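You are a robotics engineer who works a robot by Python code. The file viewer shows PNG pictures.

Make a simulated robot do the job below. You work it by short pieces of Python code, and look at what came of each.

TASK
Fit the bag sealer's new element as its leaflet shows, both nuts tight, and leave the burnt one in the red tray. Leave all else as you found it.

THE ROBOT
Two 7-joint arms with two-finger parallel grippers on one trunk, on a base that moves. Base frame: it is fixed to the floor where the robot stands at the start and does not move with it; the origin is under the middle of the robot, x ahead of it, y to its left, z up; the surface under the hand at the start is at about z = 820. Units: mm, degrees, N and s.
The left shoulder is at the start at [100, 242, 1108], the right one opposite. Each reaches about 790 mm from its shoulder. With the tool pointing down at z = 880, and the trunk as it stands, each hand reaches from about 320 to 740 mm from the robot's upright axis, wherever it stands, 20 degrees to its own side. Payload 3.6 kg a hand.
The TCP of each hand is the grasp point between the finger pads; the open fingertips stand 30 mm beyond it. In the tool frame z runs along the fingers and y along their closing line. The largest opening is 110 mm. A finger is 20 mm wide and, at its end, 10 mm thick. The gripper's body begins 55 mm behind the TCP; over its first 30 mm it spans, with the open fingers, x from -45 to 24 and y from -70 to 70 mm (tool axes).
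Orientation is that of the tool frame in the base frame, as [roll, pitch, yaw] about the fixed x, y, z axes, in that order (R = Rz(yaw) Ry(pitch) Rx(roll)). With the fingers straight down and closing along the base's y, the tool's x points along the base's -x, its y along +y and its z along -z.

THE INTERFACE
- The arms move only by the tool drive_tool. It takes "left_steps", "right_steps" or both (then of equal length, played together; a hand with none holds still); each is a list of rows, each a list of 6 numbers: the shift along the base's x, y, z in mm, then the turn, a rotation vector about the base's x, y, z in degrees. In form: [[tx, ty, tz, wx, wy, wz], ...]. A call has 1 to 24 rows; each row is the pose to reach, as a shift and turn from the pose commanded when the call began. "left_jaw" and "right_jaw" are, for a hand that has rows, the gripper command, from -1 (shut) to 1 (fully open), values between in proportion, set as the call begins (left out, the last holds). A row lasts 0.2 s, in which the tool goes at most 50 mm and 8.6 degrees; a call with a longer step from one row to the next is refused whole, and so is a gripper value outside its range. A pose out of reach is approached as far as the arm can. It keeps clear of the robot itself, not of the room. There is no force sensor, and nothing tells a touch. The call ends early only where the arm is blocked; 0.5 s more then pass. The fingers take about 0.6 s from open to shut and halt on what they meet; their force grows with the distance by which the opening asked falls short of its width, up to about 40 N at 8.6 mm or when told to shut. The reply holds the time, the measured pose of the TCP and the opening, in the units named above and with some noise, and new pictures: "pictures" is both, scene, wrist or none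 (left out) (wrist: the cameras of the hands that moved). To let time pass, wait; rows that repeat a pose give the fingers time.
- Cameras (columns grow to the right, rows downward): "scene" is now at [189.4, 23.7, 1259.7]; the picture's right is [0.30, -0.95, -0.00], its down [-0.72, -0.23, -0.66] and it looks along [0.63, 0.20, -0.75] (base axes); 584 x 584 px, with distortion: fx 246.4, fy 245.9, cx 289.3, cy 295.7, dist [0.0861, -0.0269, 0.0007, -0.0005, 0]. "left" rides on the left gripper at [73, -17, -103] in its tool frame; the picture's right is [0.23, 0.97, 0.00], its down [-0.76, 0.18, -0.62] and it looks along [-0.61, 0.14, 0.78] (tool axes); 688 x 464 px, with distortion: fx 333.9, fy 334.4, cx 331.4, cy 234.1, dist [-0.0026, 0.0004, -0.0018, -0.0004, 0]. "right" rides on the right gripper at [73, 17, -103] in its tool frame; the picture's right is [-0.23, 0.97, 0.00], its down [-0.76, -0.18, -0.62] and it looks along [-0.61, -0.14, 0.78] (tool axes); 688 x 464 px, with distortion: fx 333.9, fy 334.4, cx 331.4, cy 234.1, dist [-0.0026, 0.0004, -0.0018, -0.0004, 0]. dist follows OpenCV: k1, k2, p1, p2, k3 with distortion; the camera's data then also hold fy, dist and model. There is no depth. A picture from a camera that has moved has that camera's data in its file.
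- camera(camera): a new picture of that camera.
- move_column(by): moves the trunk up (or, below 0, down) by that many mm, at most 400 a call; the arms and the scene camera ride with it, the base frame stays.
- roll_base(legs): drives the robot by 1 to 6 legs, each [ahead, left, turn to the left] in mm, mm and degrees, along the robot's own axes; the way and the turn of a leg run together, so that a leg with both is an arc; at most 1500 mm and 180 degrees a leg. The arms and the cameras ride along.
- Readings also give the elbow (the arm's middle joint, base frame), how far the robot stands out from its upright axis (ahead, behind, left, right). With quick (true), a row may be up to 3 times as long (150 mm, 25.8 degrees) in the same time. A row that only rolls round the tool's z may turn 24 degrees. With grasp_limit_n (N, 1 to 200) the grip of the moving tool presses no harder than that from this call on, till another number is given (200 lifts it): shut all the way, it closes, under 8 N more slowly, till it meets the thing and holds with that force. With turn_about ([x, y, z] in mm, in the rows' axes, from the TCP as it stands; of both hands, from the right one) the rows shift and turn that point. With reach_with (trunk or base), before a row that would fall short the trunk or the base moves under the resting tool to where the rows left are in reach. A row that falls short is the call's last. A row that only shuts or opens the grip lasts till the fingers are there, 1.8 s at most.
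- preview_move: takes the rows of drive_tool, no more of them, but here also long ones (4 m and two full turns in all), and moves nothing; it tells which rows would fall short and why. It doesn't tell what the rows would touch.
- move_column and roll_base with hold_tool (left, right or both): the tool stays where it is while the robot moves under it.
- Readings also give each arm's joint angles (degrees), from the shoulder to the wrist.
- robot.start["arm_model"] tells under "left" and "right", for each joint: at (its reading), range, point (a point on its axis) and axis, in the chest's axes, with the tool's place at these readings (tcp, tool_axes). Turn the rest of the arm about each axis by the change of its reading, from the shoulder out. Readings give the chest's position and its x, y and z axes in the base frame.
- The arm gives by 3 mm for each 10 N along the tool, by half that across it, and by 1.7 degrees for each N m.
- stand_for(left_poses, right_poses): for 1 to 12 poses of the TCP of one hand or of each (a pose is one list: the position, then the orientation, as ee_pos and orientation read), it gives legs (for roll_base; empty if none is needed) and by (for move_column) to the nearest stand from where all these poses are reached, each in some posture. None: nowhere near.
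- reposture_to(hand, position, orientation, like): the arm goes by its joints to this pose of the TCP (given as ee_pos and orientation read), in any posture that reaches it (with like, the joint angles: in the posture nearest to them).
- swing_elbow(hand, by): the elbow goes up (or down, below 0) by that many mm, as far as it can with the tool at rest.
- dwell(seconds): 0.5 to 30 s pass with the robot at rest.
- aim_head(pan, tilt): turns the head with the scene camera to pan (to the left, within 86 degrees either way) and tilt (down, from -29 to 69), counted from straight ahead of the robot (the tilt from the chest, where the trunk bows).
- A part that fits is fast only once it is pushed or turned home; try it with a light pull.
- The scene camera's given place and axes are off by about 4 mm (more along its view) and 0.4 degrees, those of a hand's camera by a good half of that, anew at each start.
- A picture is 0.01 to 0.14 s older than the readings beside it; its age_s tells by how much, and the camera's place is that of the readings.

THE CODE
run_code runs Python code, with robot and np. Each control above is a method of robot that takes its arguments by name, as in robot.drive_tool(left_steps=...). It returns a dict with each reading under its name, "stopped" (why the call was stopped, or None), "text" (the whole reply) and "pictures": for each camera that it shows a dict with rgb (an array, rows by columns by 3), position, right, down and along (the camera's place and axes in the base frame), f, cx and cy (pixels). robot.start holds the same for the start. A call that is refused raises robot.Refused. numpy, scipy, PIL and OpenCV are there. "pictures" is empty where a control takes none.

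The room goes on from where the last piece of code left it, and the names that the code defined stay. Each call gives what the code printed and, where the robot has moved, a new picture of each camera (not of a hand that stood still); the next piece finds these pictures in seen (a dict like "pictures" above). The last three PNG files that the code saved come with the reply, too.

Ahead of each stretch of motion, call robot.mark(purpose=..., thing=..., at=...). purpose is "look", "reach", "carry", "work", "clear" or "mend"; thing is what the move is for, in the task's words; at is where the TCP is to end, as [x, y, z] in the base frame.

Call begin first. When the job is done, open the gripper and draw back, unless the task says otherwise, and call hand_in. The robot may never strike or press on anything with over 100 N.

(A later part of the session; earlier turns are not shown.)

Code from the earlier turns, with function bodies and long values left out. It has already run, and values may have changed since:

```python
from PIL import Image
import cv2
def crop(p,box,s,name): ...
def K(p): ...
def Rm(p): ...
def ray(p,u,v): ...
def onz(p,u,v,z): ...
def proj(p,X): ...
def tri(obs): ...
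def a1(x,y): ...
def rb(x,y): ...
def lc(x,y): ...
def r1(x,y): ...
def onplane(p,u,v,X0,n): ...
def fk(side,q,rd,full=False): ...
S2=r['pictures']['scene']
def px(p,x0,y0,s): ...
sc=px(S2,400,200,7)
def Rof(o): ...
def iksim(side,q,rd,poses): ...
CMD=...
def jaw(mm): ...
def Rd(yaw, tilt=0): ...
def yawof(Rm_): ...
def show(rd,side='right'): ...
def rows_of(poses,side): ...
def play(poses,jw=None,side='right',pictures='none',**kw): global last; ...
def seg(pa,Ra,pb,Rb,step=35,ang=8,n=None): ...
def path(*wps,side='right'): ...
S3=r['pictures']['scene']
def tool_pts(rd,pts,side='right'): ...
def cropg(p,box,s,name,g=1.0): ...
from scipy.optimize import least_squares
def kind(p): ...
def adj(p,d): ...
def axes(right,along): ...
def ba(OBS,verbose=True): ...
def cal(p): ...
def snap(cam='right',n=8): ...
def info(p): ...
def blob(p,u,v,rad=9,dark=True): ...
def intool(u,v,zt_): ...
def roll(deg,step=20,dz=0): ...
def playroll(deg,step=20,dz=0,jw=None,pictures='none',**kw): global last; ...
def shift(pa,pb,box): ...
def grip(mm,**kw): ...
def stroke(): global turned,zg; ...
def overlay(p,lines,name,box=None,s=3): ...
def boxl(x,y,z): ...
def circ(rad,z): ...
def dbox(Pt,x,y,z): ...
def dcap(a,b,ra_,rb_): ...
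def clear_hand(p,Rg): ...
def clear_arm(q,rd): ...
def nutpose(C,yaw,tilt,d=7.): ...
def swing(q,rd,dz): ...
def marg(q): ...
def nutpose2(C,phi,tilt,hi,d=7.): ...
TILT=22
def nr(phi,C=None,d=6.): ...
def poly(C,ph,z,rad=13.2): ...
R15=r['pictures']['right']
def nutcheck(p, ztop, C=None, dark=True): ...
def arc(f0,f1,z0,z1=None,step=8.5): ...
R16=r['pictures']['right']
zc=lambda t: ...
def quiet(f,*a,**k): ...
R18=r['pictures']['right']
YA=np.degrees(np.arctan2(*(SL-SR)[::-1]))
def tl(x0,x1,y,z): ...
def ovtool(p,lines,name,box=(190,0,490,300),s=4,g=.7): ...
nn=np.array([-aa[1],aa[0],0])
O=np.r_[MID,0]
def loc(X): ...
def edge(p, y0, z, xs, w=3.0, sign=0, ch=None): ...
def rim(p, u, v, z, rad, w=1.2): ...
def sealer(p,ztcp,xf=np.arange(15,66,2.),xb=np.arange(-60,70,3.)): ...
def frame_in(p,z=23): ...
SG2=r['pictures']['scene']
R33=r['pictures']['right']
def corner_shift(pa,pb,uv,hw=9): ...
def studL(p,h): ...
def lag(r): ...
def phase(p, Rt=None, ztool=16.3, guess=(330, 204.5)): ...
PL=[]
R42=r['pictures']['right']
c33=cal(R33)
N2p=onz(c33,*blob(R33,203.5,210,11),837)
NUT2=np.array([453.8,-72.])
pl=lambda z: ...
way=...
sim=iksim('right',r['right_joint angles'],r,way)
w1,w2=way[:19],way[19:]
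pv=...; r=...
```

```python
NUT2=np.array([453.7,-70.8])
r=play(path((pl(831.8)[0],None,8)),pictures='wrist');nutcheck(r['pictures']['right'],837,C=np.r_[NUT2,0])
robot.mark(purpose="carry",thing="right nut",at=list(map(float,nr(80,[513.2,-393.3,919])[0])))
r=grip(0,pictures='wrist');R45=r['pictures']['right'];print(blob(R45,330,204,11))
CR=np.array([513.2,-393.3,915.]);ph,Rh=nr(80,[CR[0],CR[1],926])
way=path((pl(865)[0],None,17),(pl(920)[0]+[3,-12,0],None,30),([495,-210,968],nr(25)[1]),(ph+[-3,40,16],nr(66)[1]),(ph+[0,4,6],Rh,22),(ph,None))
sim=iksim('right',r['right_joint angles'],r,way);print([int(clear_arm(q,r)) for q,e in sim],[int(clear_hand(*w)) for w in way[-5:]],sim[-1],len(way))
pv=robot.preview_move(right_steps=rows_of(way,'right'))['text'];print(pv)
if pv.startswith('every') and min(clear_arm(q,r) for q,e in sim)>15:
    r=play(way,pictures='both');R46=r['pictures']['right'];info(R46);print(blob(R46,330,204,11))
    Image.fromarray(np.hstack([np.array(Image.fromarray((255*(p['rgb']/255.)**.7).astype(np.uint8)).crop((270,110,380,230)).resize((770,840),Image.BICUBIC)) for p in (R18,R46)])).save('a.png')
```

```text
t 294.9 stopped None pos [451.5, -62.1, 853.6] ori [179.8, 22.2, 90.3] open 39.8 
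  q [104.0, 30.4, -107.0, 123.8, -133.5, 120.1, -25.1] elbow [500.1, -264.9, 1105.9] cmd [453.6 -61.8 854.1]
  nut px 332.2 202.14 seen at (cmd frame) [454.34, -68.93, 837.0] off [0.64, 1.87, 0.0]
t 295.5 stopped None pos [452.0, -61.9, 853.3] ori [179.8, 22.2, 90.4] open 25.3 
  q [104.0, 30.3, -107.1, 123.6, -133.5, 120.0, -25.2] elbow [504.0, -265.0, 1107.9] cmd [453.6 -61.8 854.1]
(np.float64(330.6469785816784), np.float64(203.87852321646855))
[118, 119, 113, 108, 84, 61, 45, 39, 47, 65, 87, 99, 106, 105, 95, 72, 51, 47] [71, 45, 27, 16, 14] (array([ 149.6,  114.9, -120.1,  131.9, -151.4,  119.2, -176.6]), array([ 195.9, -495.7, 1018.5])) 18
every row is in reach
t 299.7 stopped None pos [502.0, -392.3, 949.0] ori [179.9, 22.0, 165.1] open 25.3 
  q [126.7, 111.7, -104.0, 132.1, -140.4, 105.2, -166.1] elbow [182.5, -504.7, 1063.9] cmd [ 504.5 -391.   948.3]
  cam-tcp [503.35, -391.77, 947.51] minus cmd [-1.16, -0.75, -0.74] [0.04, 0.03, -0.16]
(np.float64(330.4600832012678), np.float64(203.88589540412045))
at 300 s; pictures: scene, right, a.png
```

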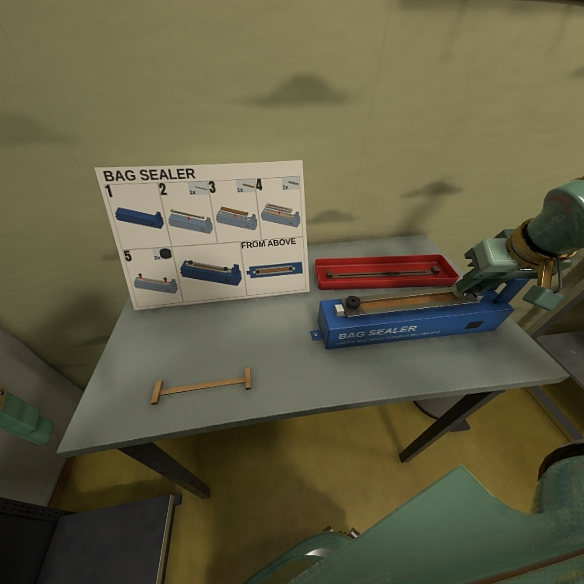

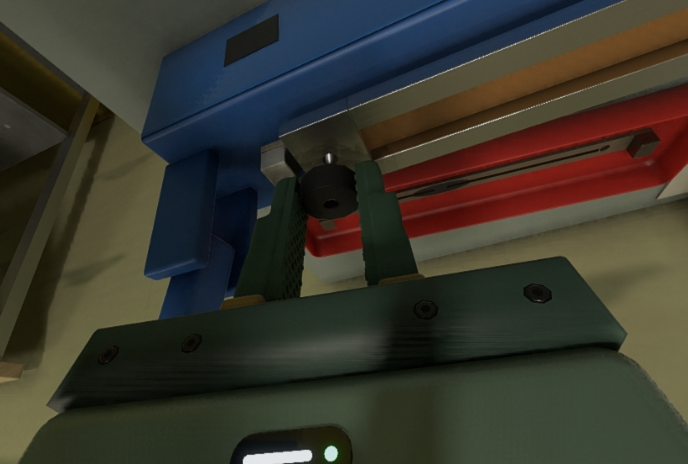

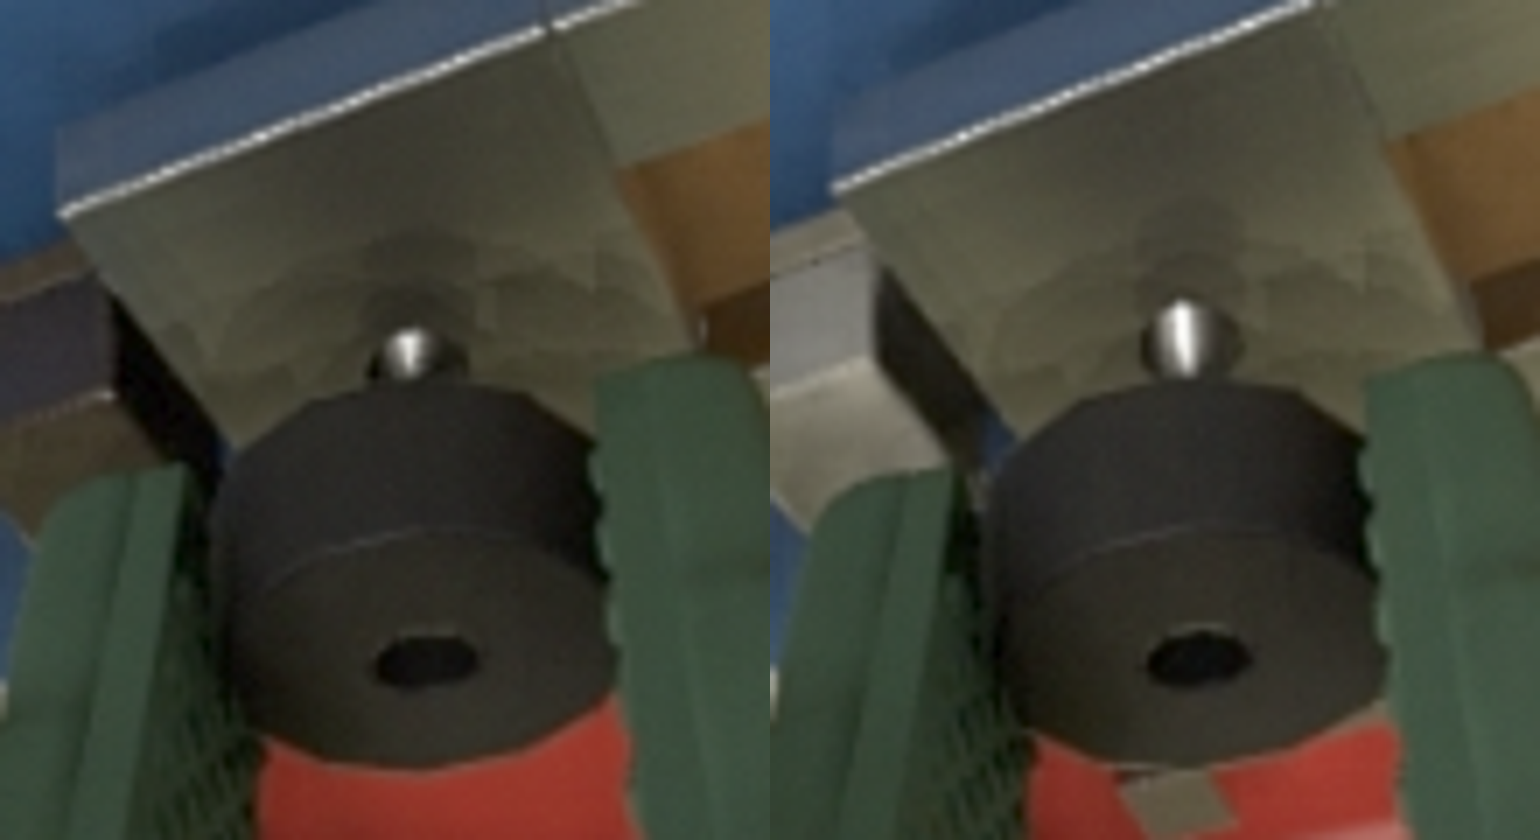

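```python
def track(pa,pb,uv,guess,hw=8):
    a=cv2.cvtColor(pa['rgb'],cv2.COLOR_RGB2GRAY);b=cv2.cvtColor(pb['rgb'],cv2.COLOR_RGB2GRAY)
    a=(255*(a/255.)**.6).astype(np.uint8);b=(255*(b/255.)**.6).astype(np.uint8)
    u,v=int(round(uv[0])),int(round(uv[1]));gu,gv=int(round(guess[0]-uv[0]))+u,int(round(guess[1]-uv[1]))+v;m=6
    res=cv2.matchTemplate(pb['rgb'][gv-hw-m:gv+hw+m+1,gu-hw-m:gu+hw+m+1],pa['rgb'][v-hw:v+hw+1,u-hw:u+hw+1],cv2.TM_CCOEFF_NORMED)
    big=cv2.resize(res,None,fx=20,fy=20,interpolation=cv2.INTER_CUBIC);j,i=np.unravel_index(big.argmax(),big.shape)
    return uv[0]+gu-u+(i+.5)/20-.5-m,uv[1]+gv-v+(j+.5)/20-.5-m,float(res.max())
c16=cal(R16)
FE=[((218,77),-39),((274,51),-39),((220,49),-39),((274,24),-39),((133,152),-39),((155,65),-39),((135,297),-22),((200,291),-22),((160,179),-22),((208,166),-22),((274,152.5),-23.5),((346,125.5),-23.5)]
X3=np.array([onplane(c16,*uv,O+nn*off,nn) for uv,off in FE]);print(np.array([loc(x) for x in X3]))
def register(p,use=10):
    c=cal(p);g=proj(c,X3);obs=np.array([track(R16,p,FE[i][0],g[i]) for i in range(len(FE))])
    def f(d): return np.r_[((proj(adj(c,d),X3[:use])-obs[:use,:2])*(obs[:use,2:]>.85)).ravel()/.3,d[:3]/2,d[3:]/.12]
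    s=least_squares(f,np.zeros(6),loss='soft_l1');q=adj(c,s.x)
    print('d',s.x.round(2).tolist(),'res',np.round(proj(q,X3)-obs[:,:2],1).tolist(),obs[:,2].round(2).tolist())
    return q
# nut top centre in the camera's own axes
def nut_world(q,uv,dist): return q['position']+ray(q,*uv)*dist
N16=onz(c16,330.25,204.63,920.55);D16=np.linalg.norm(N16-c16['position']);print('on stud',N16,D16)
q18=register(R18);print('R18',nut_world(q18,(330.17,204.19),D16)-N16)
q46=register(R46);print('R46',nut_world(q46,(330.46,203.89),D16)-N16)
print('stud hole by frame', onz(q46,270+(1194-770)/7-.5,110+342/7-.5,903.3)-N16)
```

```text
[[150.7 -39.  860.6]
 [121.3 -39.  860.8]
 [151.7 -39.  838.3]
 [121.2 -39.  839.8]
 [195.2 -39.  887.6]
 [196.9 -39.  821.9]
 [195.9 -22.  951.9]
 [162.8 -22.  956.4]
 [195.9 -22.  890.8]
 [166.4 -22.  894.4]
 [130.4 -23.5 902.8]
 [ 98.2 -23.5 902.6]]
on stud [ 512.2 -393.5  920.5] 146.05717187139265
d [-0.71, -0.13, -0.04, 0.06, 0.03, -0.05] res [[0.0, 0.2], [-0.0, 0.1], [-0.2, 0.1], [0.1, -0.3], [0.1, 0.1], [0.1, -0.1], [0.1, 0.1], [0.1, -0.9], [0.1, -0.0], [-0.5, -0.5], [0.6, 0.2], [0.2, 0.2]] [0.97, 0.99, 0.99, 0.98, 0.97, 0.98, 0.98, 0.79, 0.99, 0.94, 0.94, 0.95]
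R18 [-2.  -0.9  7.8]
d [-1.11, -0.06, 1.4, 0.02, 0.08, -0.04] res [[-0.1, 0.4], [0.1, -0.1], [-0.2, 0.3], [0.0, -0.3], [-0.0, 0.1], [0.3, -0.2], [0.0, 0.0], [0.1, -1.3], [0.2, 0.1], [-0.1, -0.6], [-0.5, 0.4], [0.3, -0.1]] [0.98, 0.99, 0.99, 0.99, 0.96, 0.98, 0.98, 0.77, 0.98, 0.97, 0.77, 0.95]
R46 [-1.8 -1.3  9.7]
stud hole by frame [ -0.    0.2 -17.2]
at 300 s; pictures: none, as the robot has not moved
```

```python
CR=np.array([513.2+1.7,-393.3+1.2,915.])
r=play([nr(80,[CR[0],CR[1],922.3])],pictures='wrist');R47=r['pictures']['right'];info(R47)
q=register(R47);b=blob(R47,330,204,11);off=nut_world(q,b,D16)-N16;print(b,off)
```

```text
t 300.9 stopped None pos [504.5, -389.6, 944.3] ori [-180.0, 22.0, 165.0] open 25.2 
  q [124.8, 111.2, -104.2, 132.1, -140.0, 103.0, -164.2] elbow [182.5, -508.8, 1069.3] cmd [ 506.2 -389.8  944.6]
  cam-tcp [505.58, -391.81, 943.58] minus cmd [-0.63, -1.98, -0.98] [0.05, 0.11, -0.25]
d [0.08, -0.91, -0.13, 0.02, 0.12, -0.03] res [[-0.3, 0.3], [0.0, -0.1], [0.0, 0.1], [0.1, -0.2], [0.1, 0.2], [0.3, -0.1], [0.1, 0.0], [-0.3, -1.0], [-0.0, 0.1], [-0.5, -0.6], [-2.0, 0.7], [-0.3, -0.2]] [0.99, 1.0, 0.99, 0.98, 0.98, 0.98, 0.99, 0.78, 0.99, 0.97, 0.74, 0.92]
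(np.float64(330.4074363992172), np.float64(203.8146771037182)) [-0.6  0.6  5.9]
at 301 s; pictures: scene, right
```

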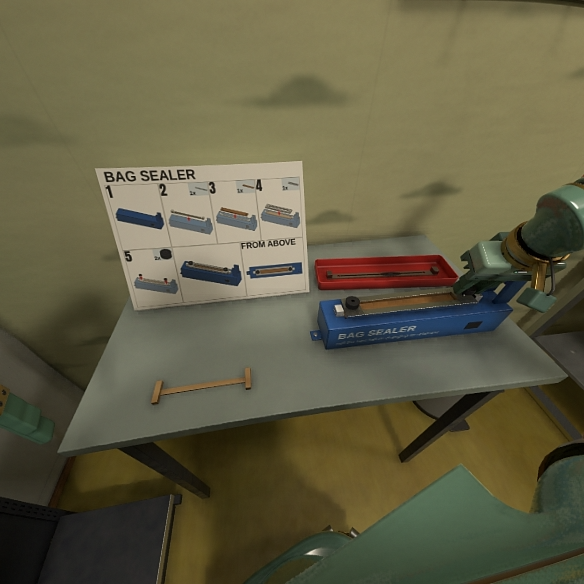

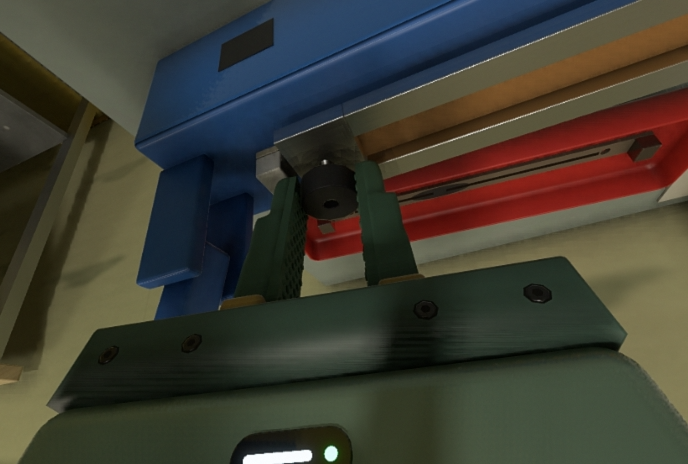

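```python
CR=CR+[.5,-.5,0]
robot.mark(purpose="work",thing="right nut",at=list(map(float,nr(-40,[513.3,-393,915])[0])))
r=play([nr(80,[CR[0],CR[1],919.8]),nr(80,[CR[0],CR[1],917.5])],pictures='wrist');R48=r['pictures']['right'];info(R48)
q=register(R48);b=blob(R48,330,204,11);off=nut_world(q,b,D16)-N16;print(b,off)
cropg(R48,(270,110,380,230),7,'a.png',.7)
```

```text
t 301.5 stopped None pos [503.5, -390.4, 942.8] ori [-180.0, 21.8, 165.1] open 25.2 
  q [121.9, 110.9, -102.5, 131.9, -139.0, 101.1, -163.0] elbow [182.3, -505.2, 1076.8] cmd [ 506.7 -390.3  939.8]
  cam-tcp [505.42, -389.65, 942.41] minus cmd [-1.28, 0.67, 2.66] [0.11, 0.07, -0.26]
d [-1.82, -0.63, 0.7, 0.03, 0.03, -0.12] res [[-0.2, 0.2], [0.1, -0.1], [0.0, 0.1], [0.1, -0.2], [-0.0, 0.2], [0.1, -0.0], [0.1, -0.0], [-0.0, -1.0], [0.1, 0.1], [-0.4, -0.3], [-0.9, 0.5], [-0.4, 0.1]] [0.98, 0.99, 0.98, 0.99, 0.98, 0.99, 0.98, 0.8, 0.99, 0.97, 0.65, 0.94]
(np.float64(330.5072436126015), np.float64(203.6869925946811)) [-0.9  0.5  4.3]
at 302 s; pictures: scene, a.png
```

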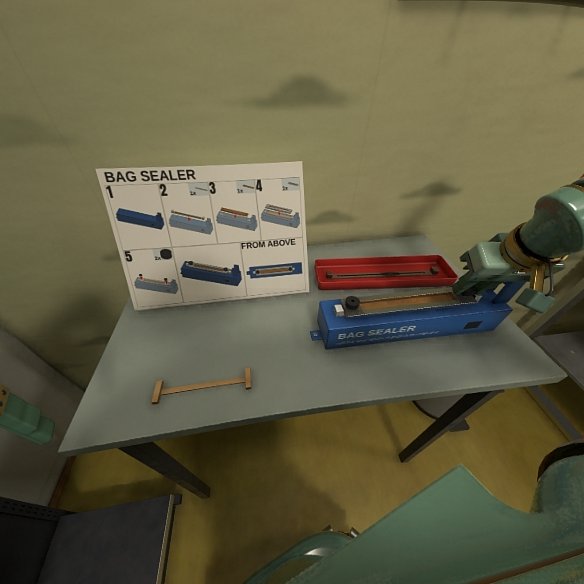

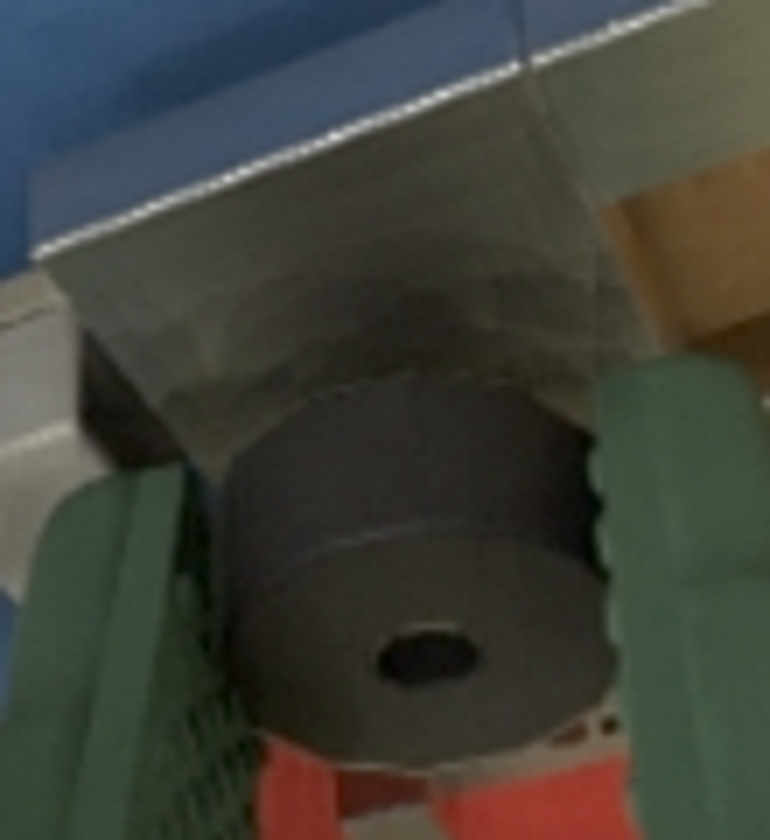

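```python
C0=CR.copy();CR=np.array([513.6,-393.0,915.])
ps_=[nr(80-120*s,[*(C0+(CR-C0)*s)[:2],917.3]) for s in np.arange(1,16)/15]
r=play(ps_,pictures='wrist');R49=r['pictures']['right'];info(R49);z0=r['right_ee_pos'][2];print(blob(R49,330,204,11),clear_arm(r['right_joint angles'],r))
r=play([nr(-40,[CR[0],CR[1],922.8])],pictures='wrist');R50=r['pictures']['right'];print('rise',r['right_ee_pos'][2]-z0,shift(R49,R50,(400,130,480,200)))
cropg(R50,(230,110,450,290),5,'a.png',.7)
```

```text
t 304.9 stopped None pos [517.2, -385.9, 941.7] ori [179.9, 22.3, 45.5] open 25.2 
  q [108.8, 84.0, -95.6, 108.3, -152.4, 147.2, -69.3] elbow [319.6, -481.4, 1114.4] cmd [ 519.9 -386.6  939.6]
  cam-tcp [519.38, -385.97, 941.83] minus cmd [-0.54, 0.64, 2.28] [-0.17, 0.29, 0.13]
(np.float64(330.56904633827713), np.float64(203.80992084838238)) 18.626985901187822
t 305.3 stopped None pos [517.2, -386.0, 941.7] ori [-180.0, 22.3, 45.4] open 25.2 
  q [109.0, 84.0, -95.6, 108.5, -152.6, 147.6, -69.4] elbow [321.6, -482.9, 1115.5] cmd [ 519.9 -386.6  945.1]
rise 0.0 (np.float64(0.3), np.float64(-0.39), 1.0)
at 305 s; pictures: scene, right, a.png
```

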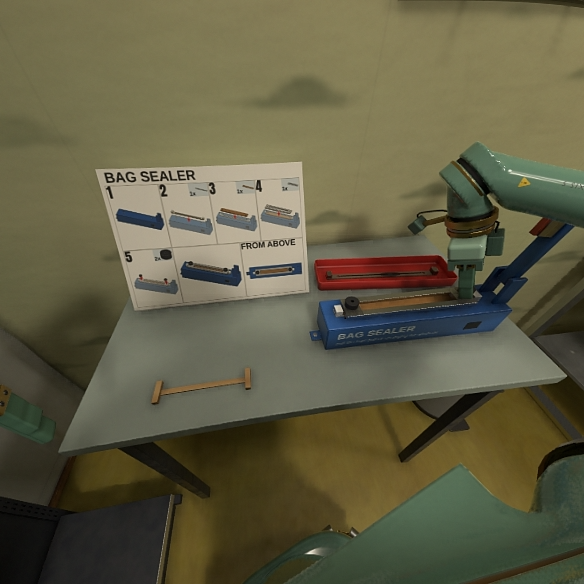

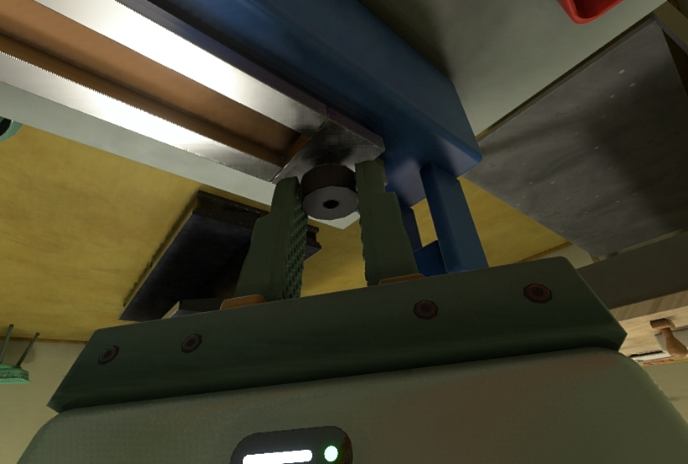

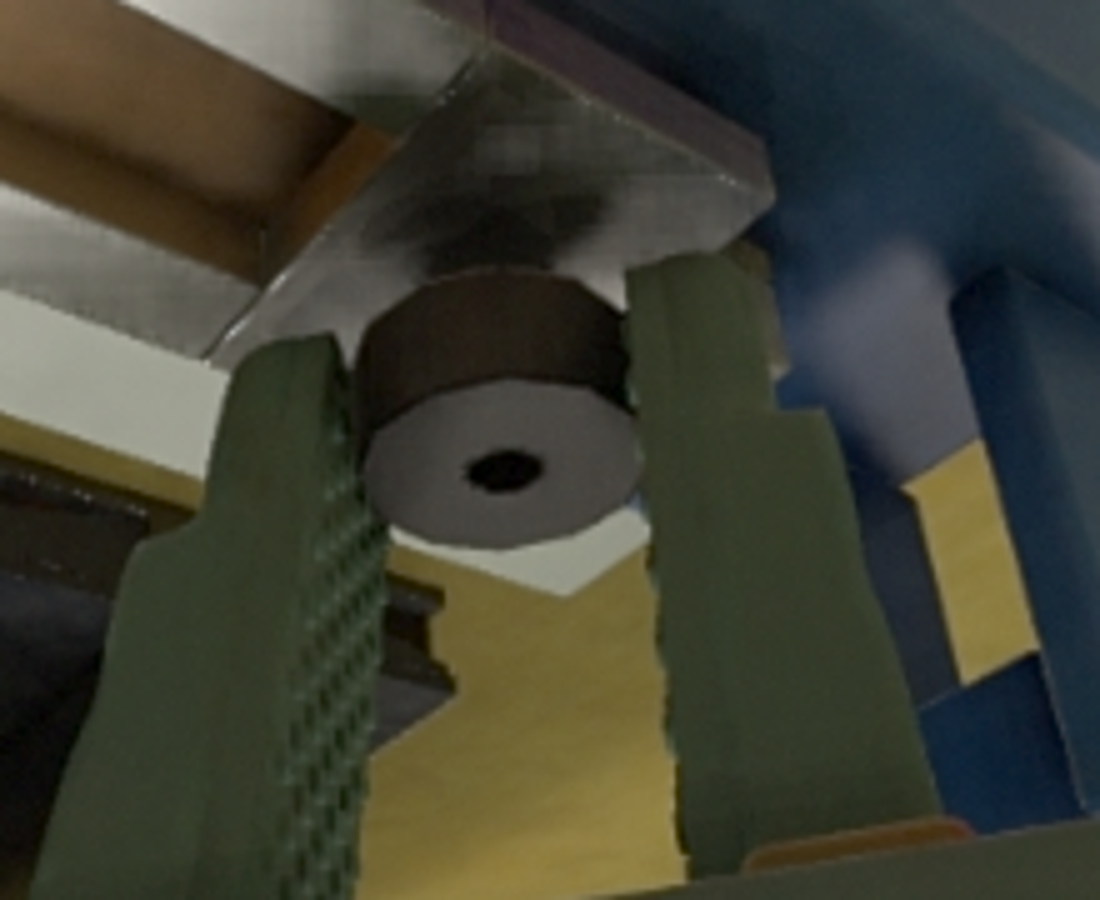

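```python
tR=120;CR=np.array([513.1,-393.1,915.]);zr=lambda t:915+max(0,1480-t)/360
RtN=Rd(YA,TILT)
for i in range(11):
    quiet(grip,37)
    r=quiet(play,arc(-40,80,zr(tR)))
    if r['stopped']:print(r['text']);break
    r=quiet(grip,0,pictures='wrist');o1=r['right_opening'];b=blob(r['pictures']['right'],330,204,11);z1=r['right_ee_pos'][2]-CMD['right'][0][2]
    r=quiet(play,arc(80,-40,zr(tR),zr(tR+120)-.3),pictures='wrist');tR+=120;p=r['pictures']['right'];cl=clear_arm(r['right_joint angles'],r)
    print(tR,r['stopped'],o1,r['right_opening'],'lag',lag(r),'dz',round(z1,1),round(r['right_ee_pos'][2]-CMD['right'][0][2],1),np.round(b,1),np.round(blob(p,330,204,11),1),'phase',phase(p,RtN,18.3,blob(p,330,204,11)),round(cl))
    if r['stopped'] or abs(lag(r))>1 or r['right_opening']>25.7 or cl<13: break
R51=p;cropg(p,(230,110,450,290),5,'a.png',.7)
```

```text
240 None 25.4 25.4 lag -0.22 dz -0.3 -0.8 [330.9 206.4] [330.9 206.2] phase -0.9 17
360 None 25.0 25.0 lag -0.25 dz -1.8 -0.4 [330.8 207. ] [330.9 207. ] phase 0.1 17
480 None 25.3 25.3 lag -0.27 dz -1.2 0.7 [331.3 208.6] [331.4 208.5] phase -1.2 17
600 None 25.2 25.2 lag -0.38 dz 0.3 0.2 [331.1 206.4] [331.1 206.3] phase -0.5 18
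720 None 25.0 25.0 lag -0.05 dz -0.4 0.3 [330.8 205.8] [330.8 205.7] phase -0.2 17
840 None 25.0 25.0 lag -0.09 dz -0.4 0.3 [331.1 206.4] [331.1 206.4] phase -0.8 17
960 None 25.2 25.2 lag -0.24 dz -0.9 0.5 [331.2 206.3] [331.1 206.2] phase -0.3 17
1080 None 24.8 24.8 lag -0.43 dz -0.9 1.0 [330.7 205.6] [330.8 205.6] phase 0.4 16
1200 None 24.9 24.9 lag -0.4 dz 1.7 1.1 [330.7 204.8] [330.7 204.7] phase 0.7 17
1320 None 25.0 25.0 lag -0.28 dz 1.5 -0.2 [330.7 205.1] [330.8 204.9] phase -0.2 17
1440 None 25.0 25.0 lag 0.01 dz 1.1 0.8 [330.6 205. ] [330.7 204.9] phase -0.0 17
at 395 s; pictures: scene, right, a.png
```

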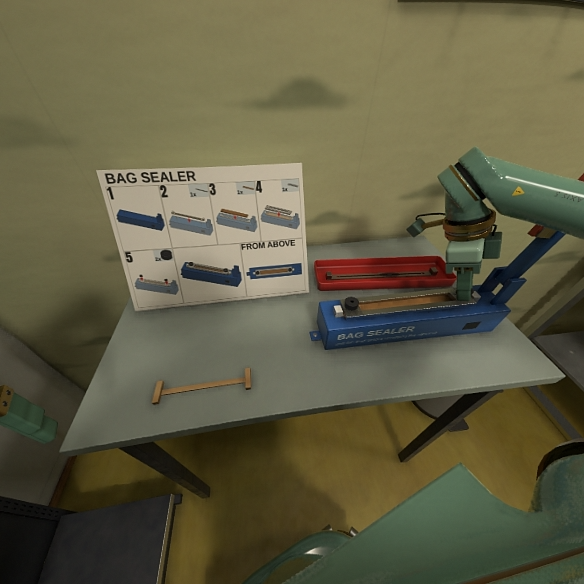

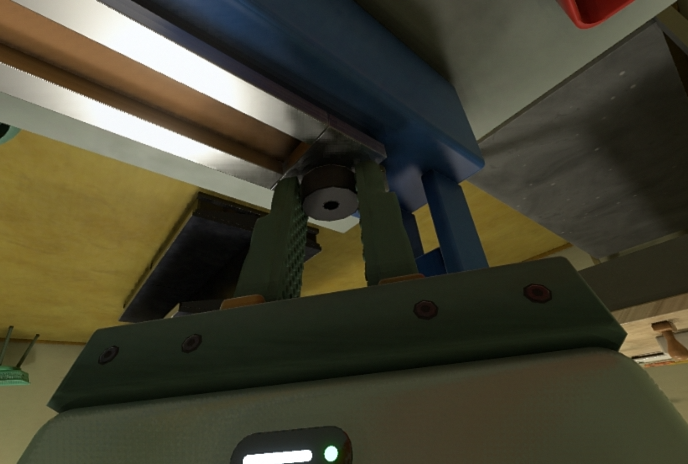

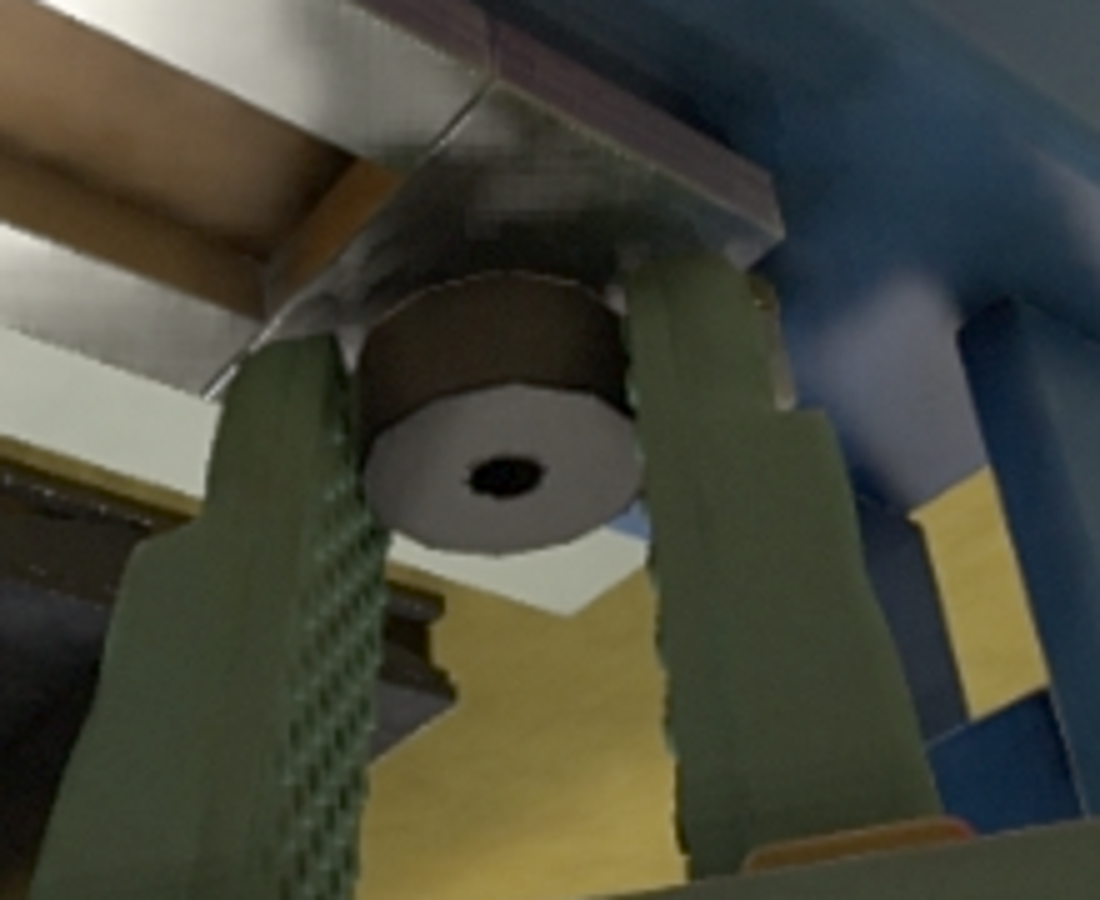

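```python
quiet(grip,37)
r=quiet(play,arc(-40,50,915))
r=quiet(grip,0,pictures='wrist');p=r['pictures']['right'];print(r['right_opening'],lag(r),phase(p,RtN,18.3,blob(p,330,204,11)))
f=50;PR=[p]
for d in (25,16,16,16,16):
    r=quiet(play,arc(f,f-d,915),pictures='wrist');f-=d;tR+=d;p=r['pictures']['right'];PR.append(p);ph=phase(p,RtN,18.3,blob(p,330,204,11))
    print(tR,f,r['stopped'],r['right_opening'],'lag',lag(r),'phase',ph,np.round(blob(p,330,204,11),1))
    if r['stopped'] or abs(lag(r))>1.5 or (r['right_opening']>25.5 and abs(ph)>8): break
Image.fromarray(np.hstack([np.array(Image.fromarray((255*(p['rgb']/255.)**.6).astype(np.uint8)).crop((290,150,370,230)).resize((400,400),Image.BICUBIC)) for p in PR[-4:]])).save('a.png')
```

```text
25.1 0.27 1.5
1465 25 None 25.1 lag 0.81 phase 0.6 [330.7 205.6]
1481 9 None 25.2 lag 0.91 phase -1.5 [330.3 205.2]
1497 -7 None 25.2 lag 1.01 phase -4.1 [330.1 204.2]
1513 -23 None 25.8 lag 0.11 phase 10.1 [330.1 204.2]
at 402 s; pictures: scene, right, a.png
```

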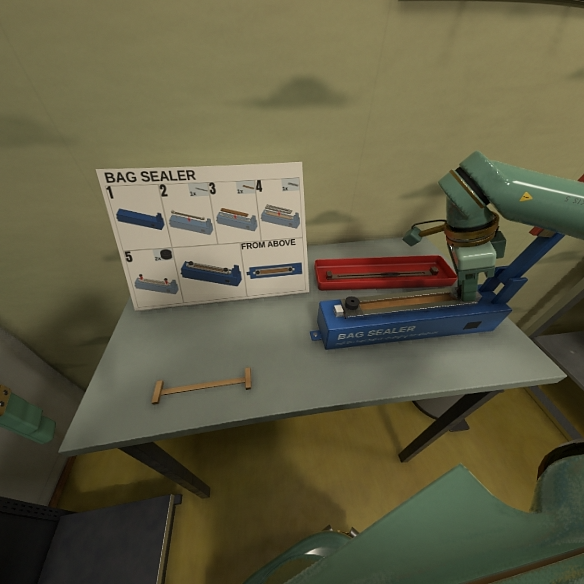

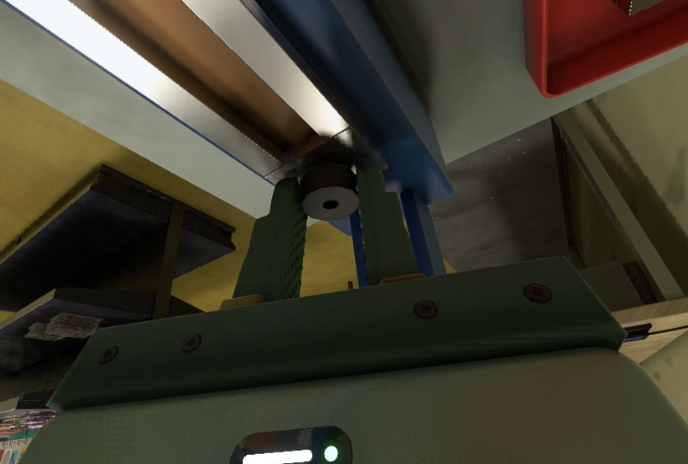

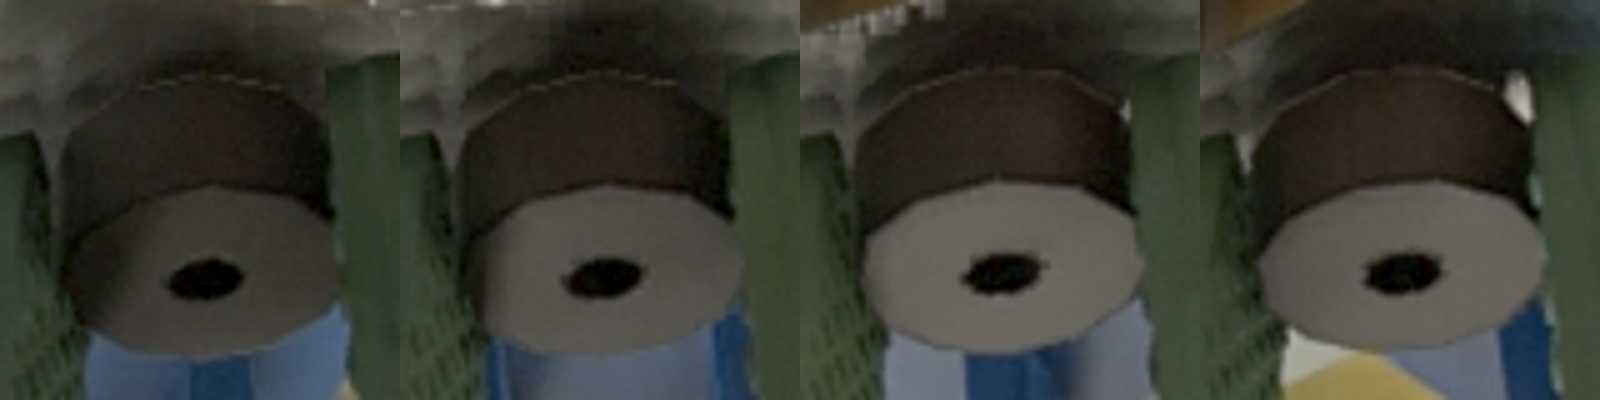

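```python
END=np.array([455,-255,1040.])
robot.mark(purpose="clear",thing="right nut",at=list(map(float,END)))
r=grip(42,pictures='wrist');R52=r['pictures']['right']
p,Rr=CMD['right']
way=path((p+[0,8,20],None,12),([505,-330,990],Rd(80,14),30))
way2=seg([505,-330,990],Rd(80,14),END,Rd(120),30)
sim=iksim('right',r['right_joint angles'],r,way+way2);print([int(clear_arm(q,r)) for q,e in sim],[int(clear_hand(*w)) for w in way],sim[-1])
pv=robot.preview_move(right_steps=rows_of(way+way2,'right'))['text'];print(pv)
if pv.startswith('every') and min(clear_arm(q,r) for q,e in sim)>15:
    r=play(way+way2,jw=110 if 0 else 60,pictures='both');R53=r['pictures']['right'];S15=r['pictures']['scene']
    crop(S15,(300,200,560,400),5.5,'a.png');Image.fromarray(R53['rgb']).resize((1376,928),Image.LANCZOS).save('b.png')
    Image.fromarray(np.hstack([np.array(Image.fromarray((255*(p['rgb']/255.)**.6).astype(np.uint8)).crop((260,120,400,240)).resize((700,600),Image.BICUBIC)) for p in (R15,R52)])).save('c.png')
```

```text
t 403.0 stopped None pos [516.8, -385.1, 936.2] ori [179.5, 22.3, 62.2] open 41.9 
  q [79.6, 85.5, -65.5, 114.4, -160.0, 147.8, -83.7] elbow [313.1, -486.2, 1102.0] cmd [ 517.3 -385.1  937.3]
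[32, 34, 44, 54, 63, 70, 77, 83, 88, 91, 94] [33, 33, 45, 60, 76] (array([  91.3,   83.6,  -50.5,  133.3, -128. ,  144.3, -112.2]), array([ 318. , -483.8, 1117.5]))
every row is in reach
t 405.8 stopped None pos [452.4, -255.8, 1040.4] ori [-179.9, 0.1, 120.0] open 59.7 
  q [93.3, 84.6, -53.4, 133.8, -126.6, 142.3, -111.1] elbow [314.1, -486.1, 1125.4] cmd [ 455. -255. 1040.]
at 406 s; pictures: scene, right, a.png, b.png, c.png
```

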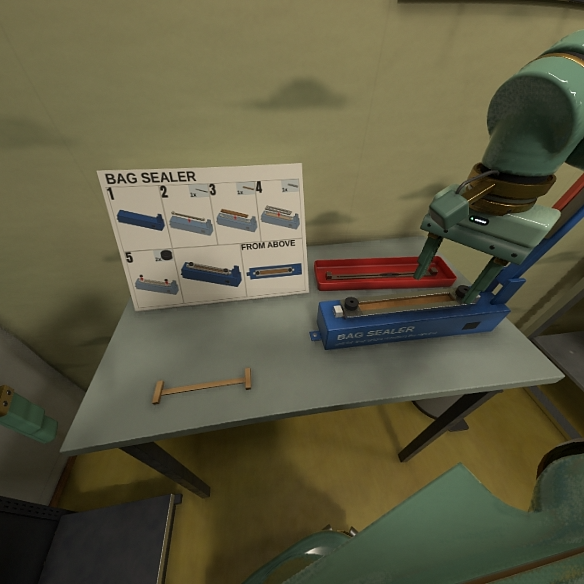

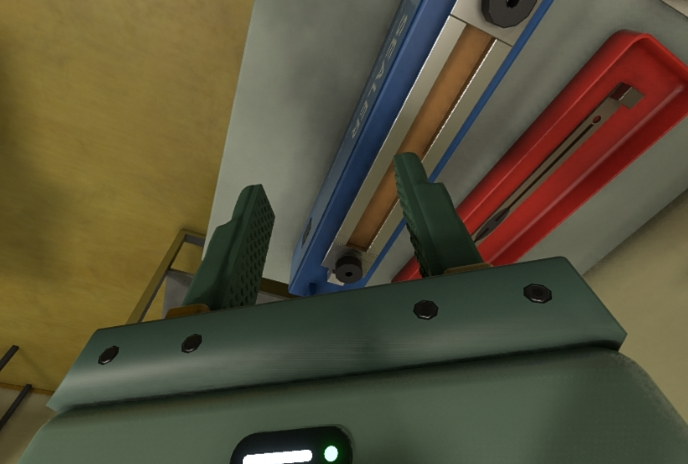

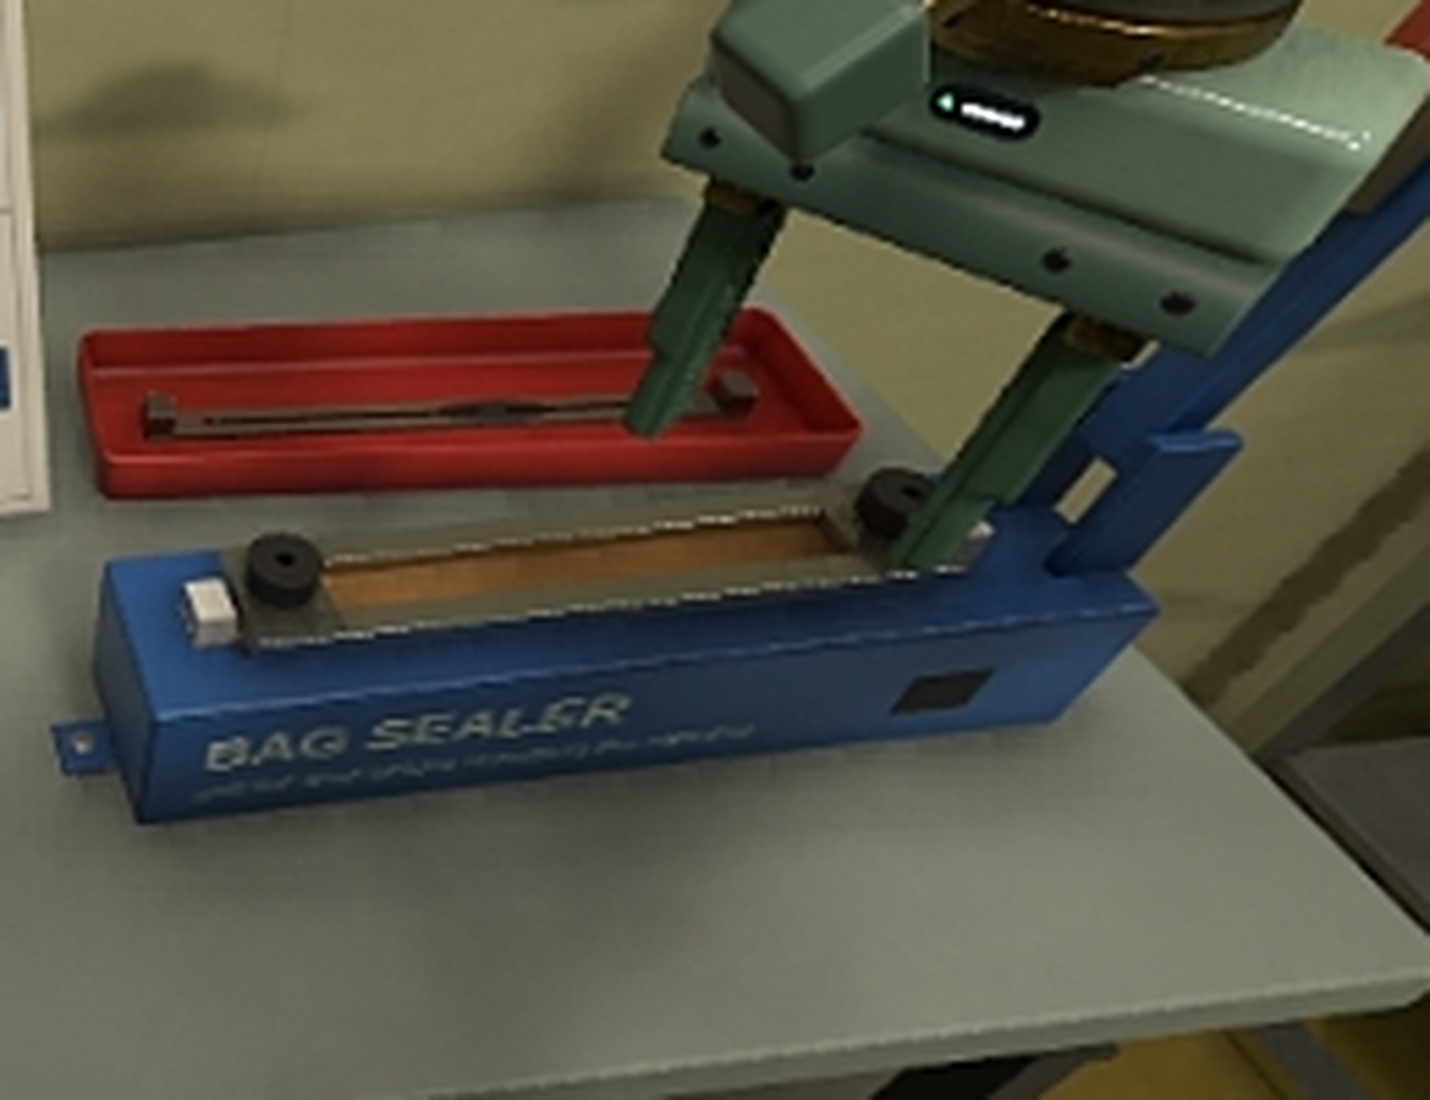

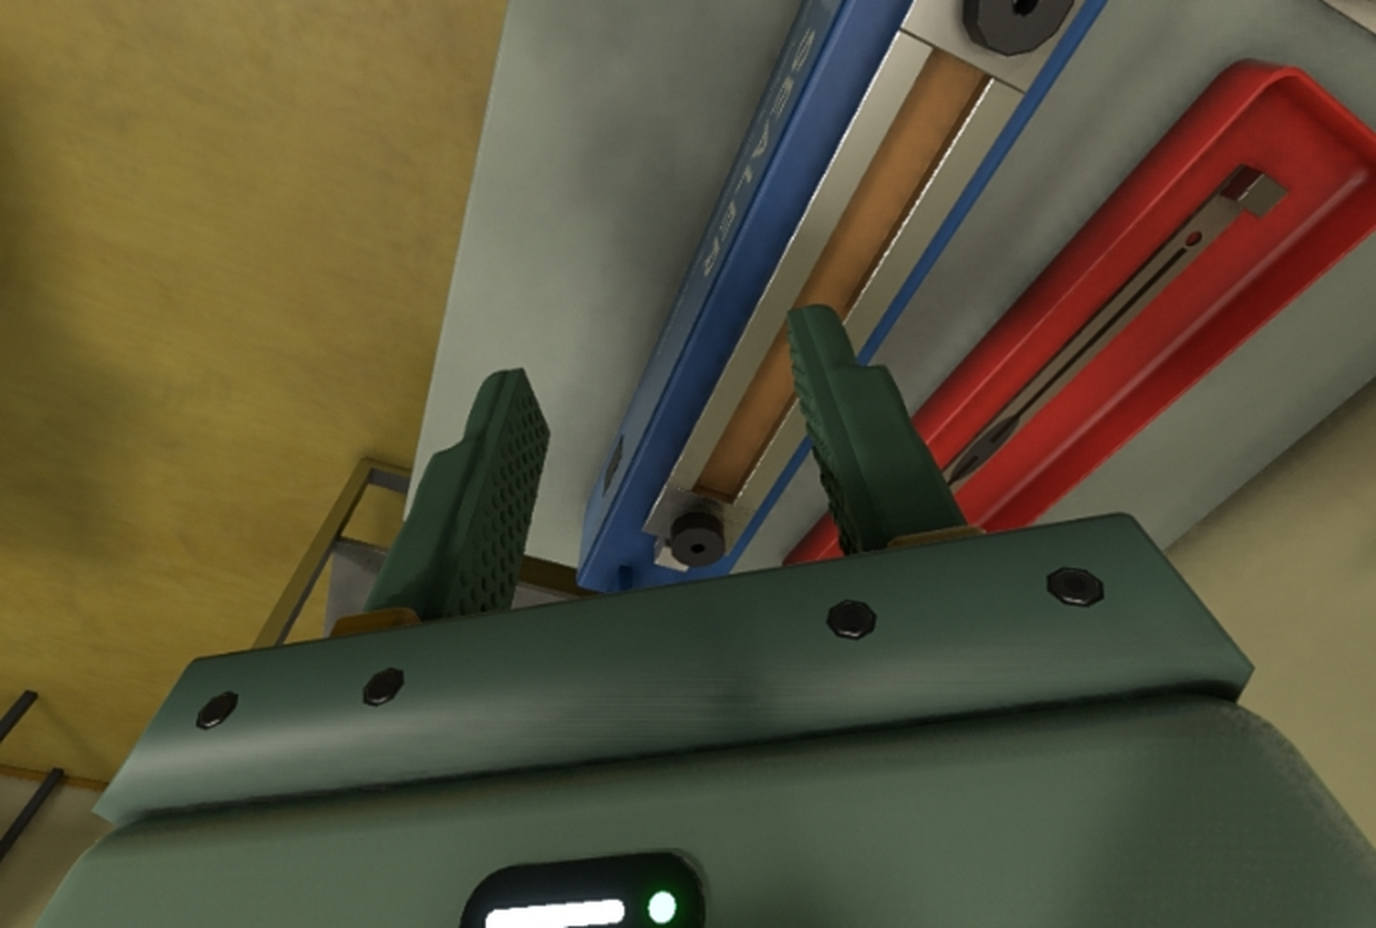

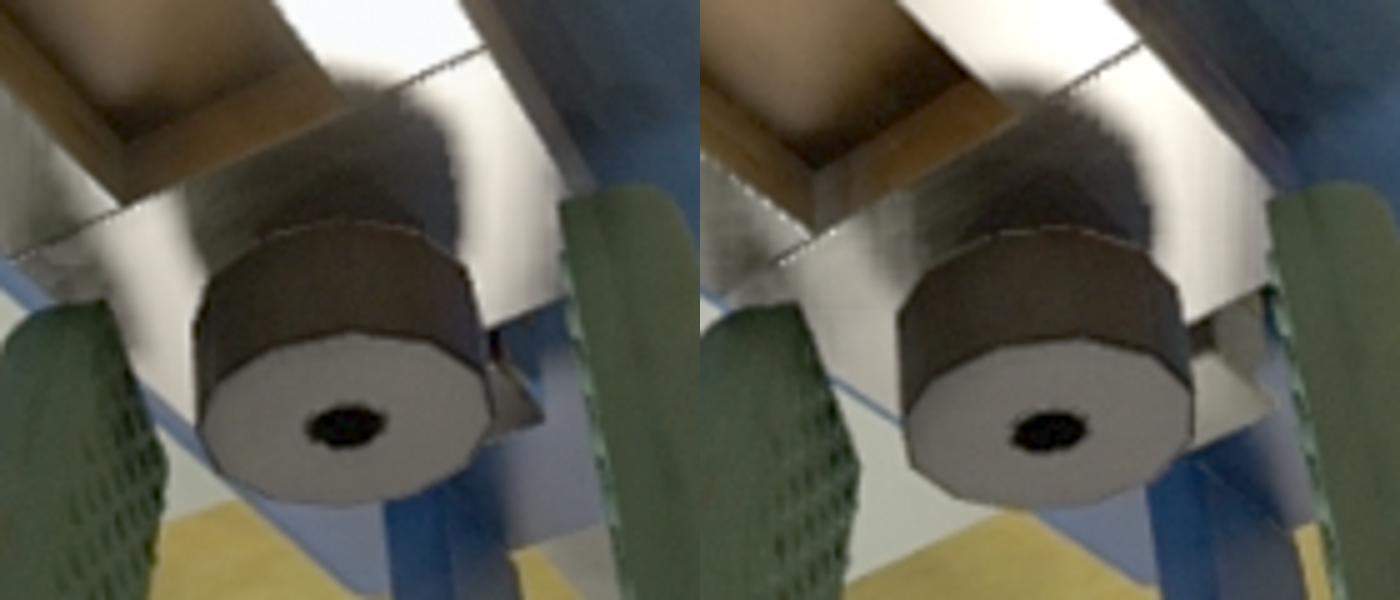

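```python
c53=cal(R53)
print('right nut top',tri([(c53,*blob(R53,348,274,6)),(cal(R52),*blob(R52,330,205,11)),(cal(PR[0]),*blob(PR[0],330,205,11))])[0])
print('left nut top',tri([(cal(R42),*blob(R42,334,205,12)),(cal(PL[0]),*blob(PL[0],330,205,12)),(cal(PL[3]),*blob(PL[3],330,205,12))])[0])
cs=cal(S15);s15=px(S15,300,200,5.5)
print('tray corner now',onz(cs,*s15(863,428)[1:],846),'before',onz(cal(S2),*sc(410,527)[1:],846))
print('rest',shift(S3,S15,(145,360,260,410)),'leaflet',shift(S3,S15,(100,165,300,300)),'lever',shift(S3,SG2,(500,240,550,295)),'housing',shift(S3,SG2,(440,315,500,340)))
print('left hand',r['left_ee_pos'],r['left_opening'],'right',r['right_ee_pos'],r['right_opening'])
```

```text
right nut top [ 512.8 -393.7  920. ]
left nut top [ 532.4 -162.8  919.1]
tray corner now [ 613.2 -491.4  846. ] before [ 618.3 -490.4  846. ]
rest (np.float64(0.86), np.float64(-0.0), 0.72) leaflet (np.float64(0.5), np.float64(2.31), 0.82) lever (np.float64(-0.25), np.float64(-0.11), 0.97) housing (np.float64(-0.1), np.float64(0.0), 0.92)
left hand [371.1, 320.5, 997.2] 110.0 right [452.4, -255.8, 1040.4] 59.7
at 406 s; pictures: none, as the robot has not moved
```

Request:
hand_in()

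```text
Handed in.
```

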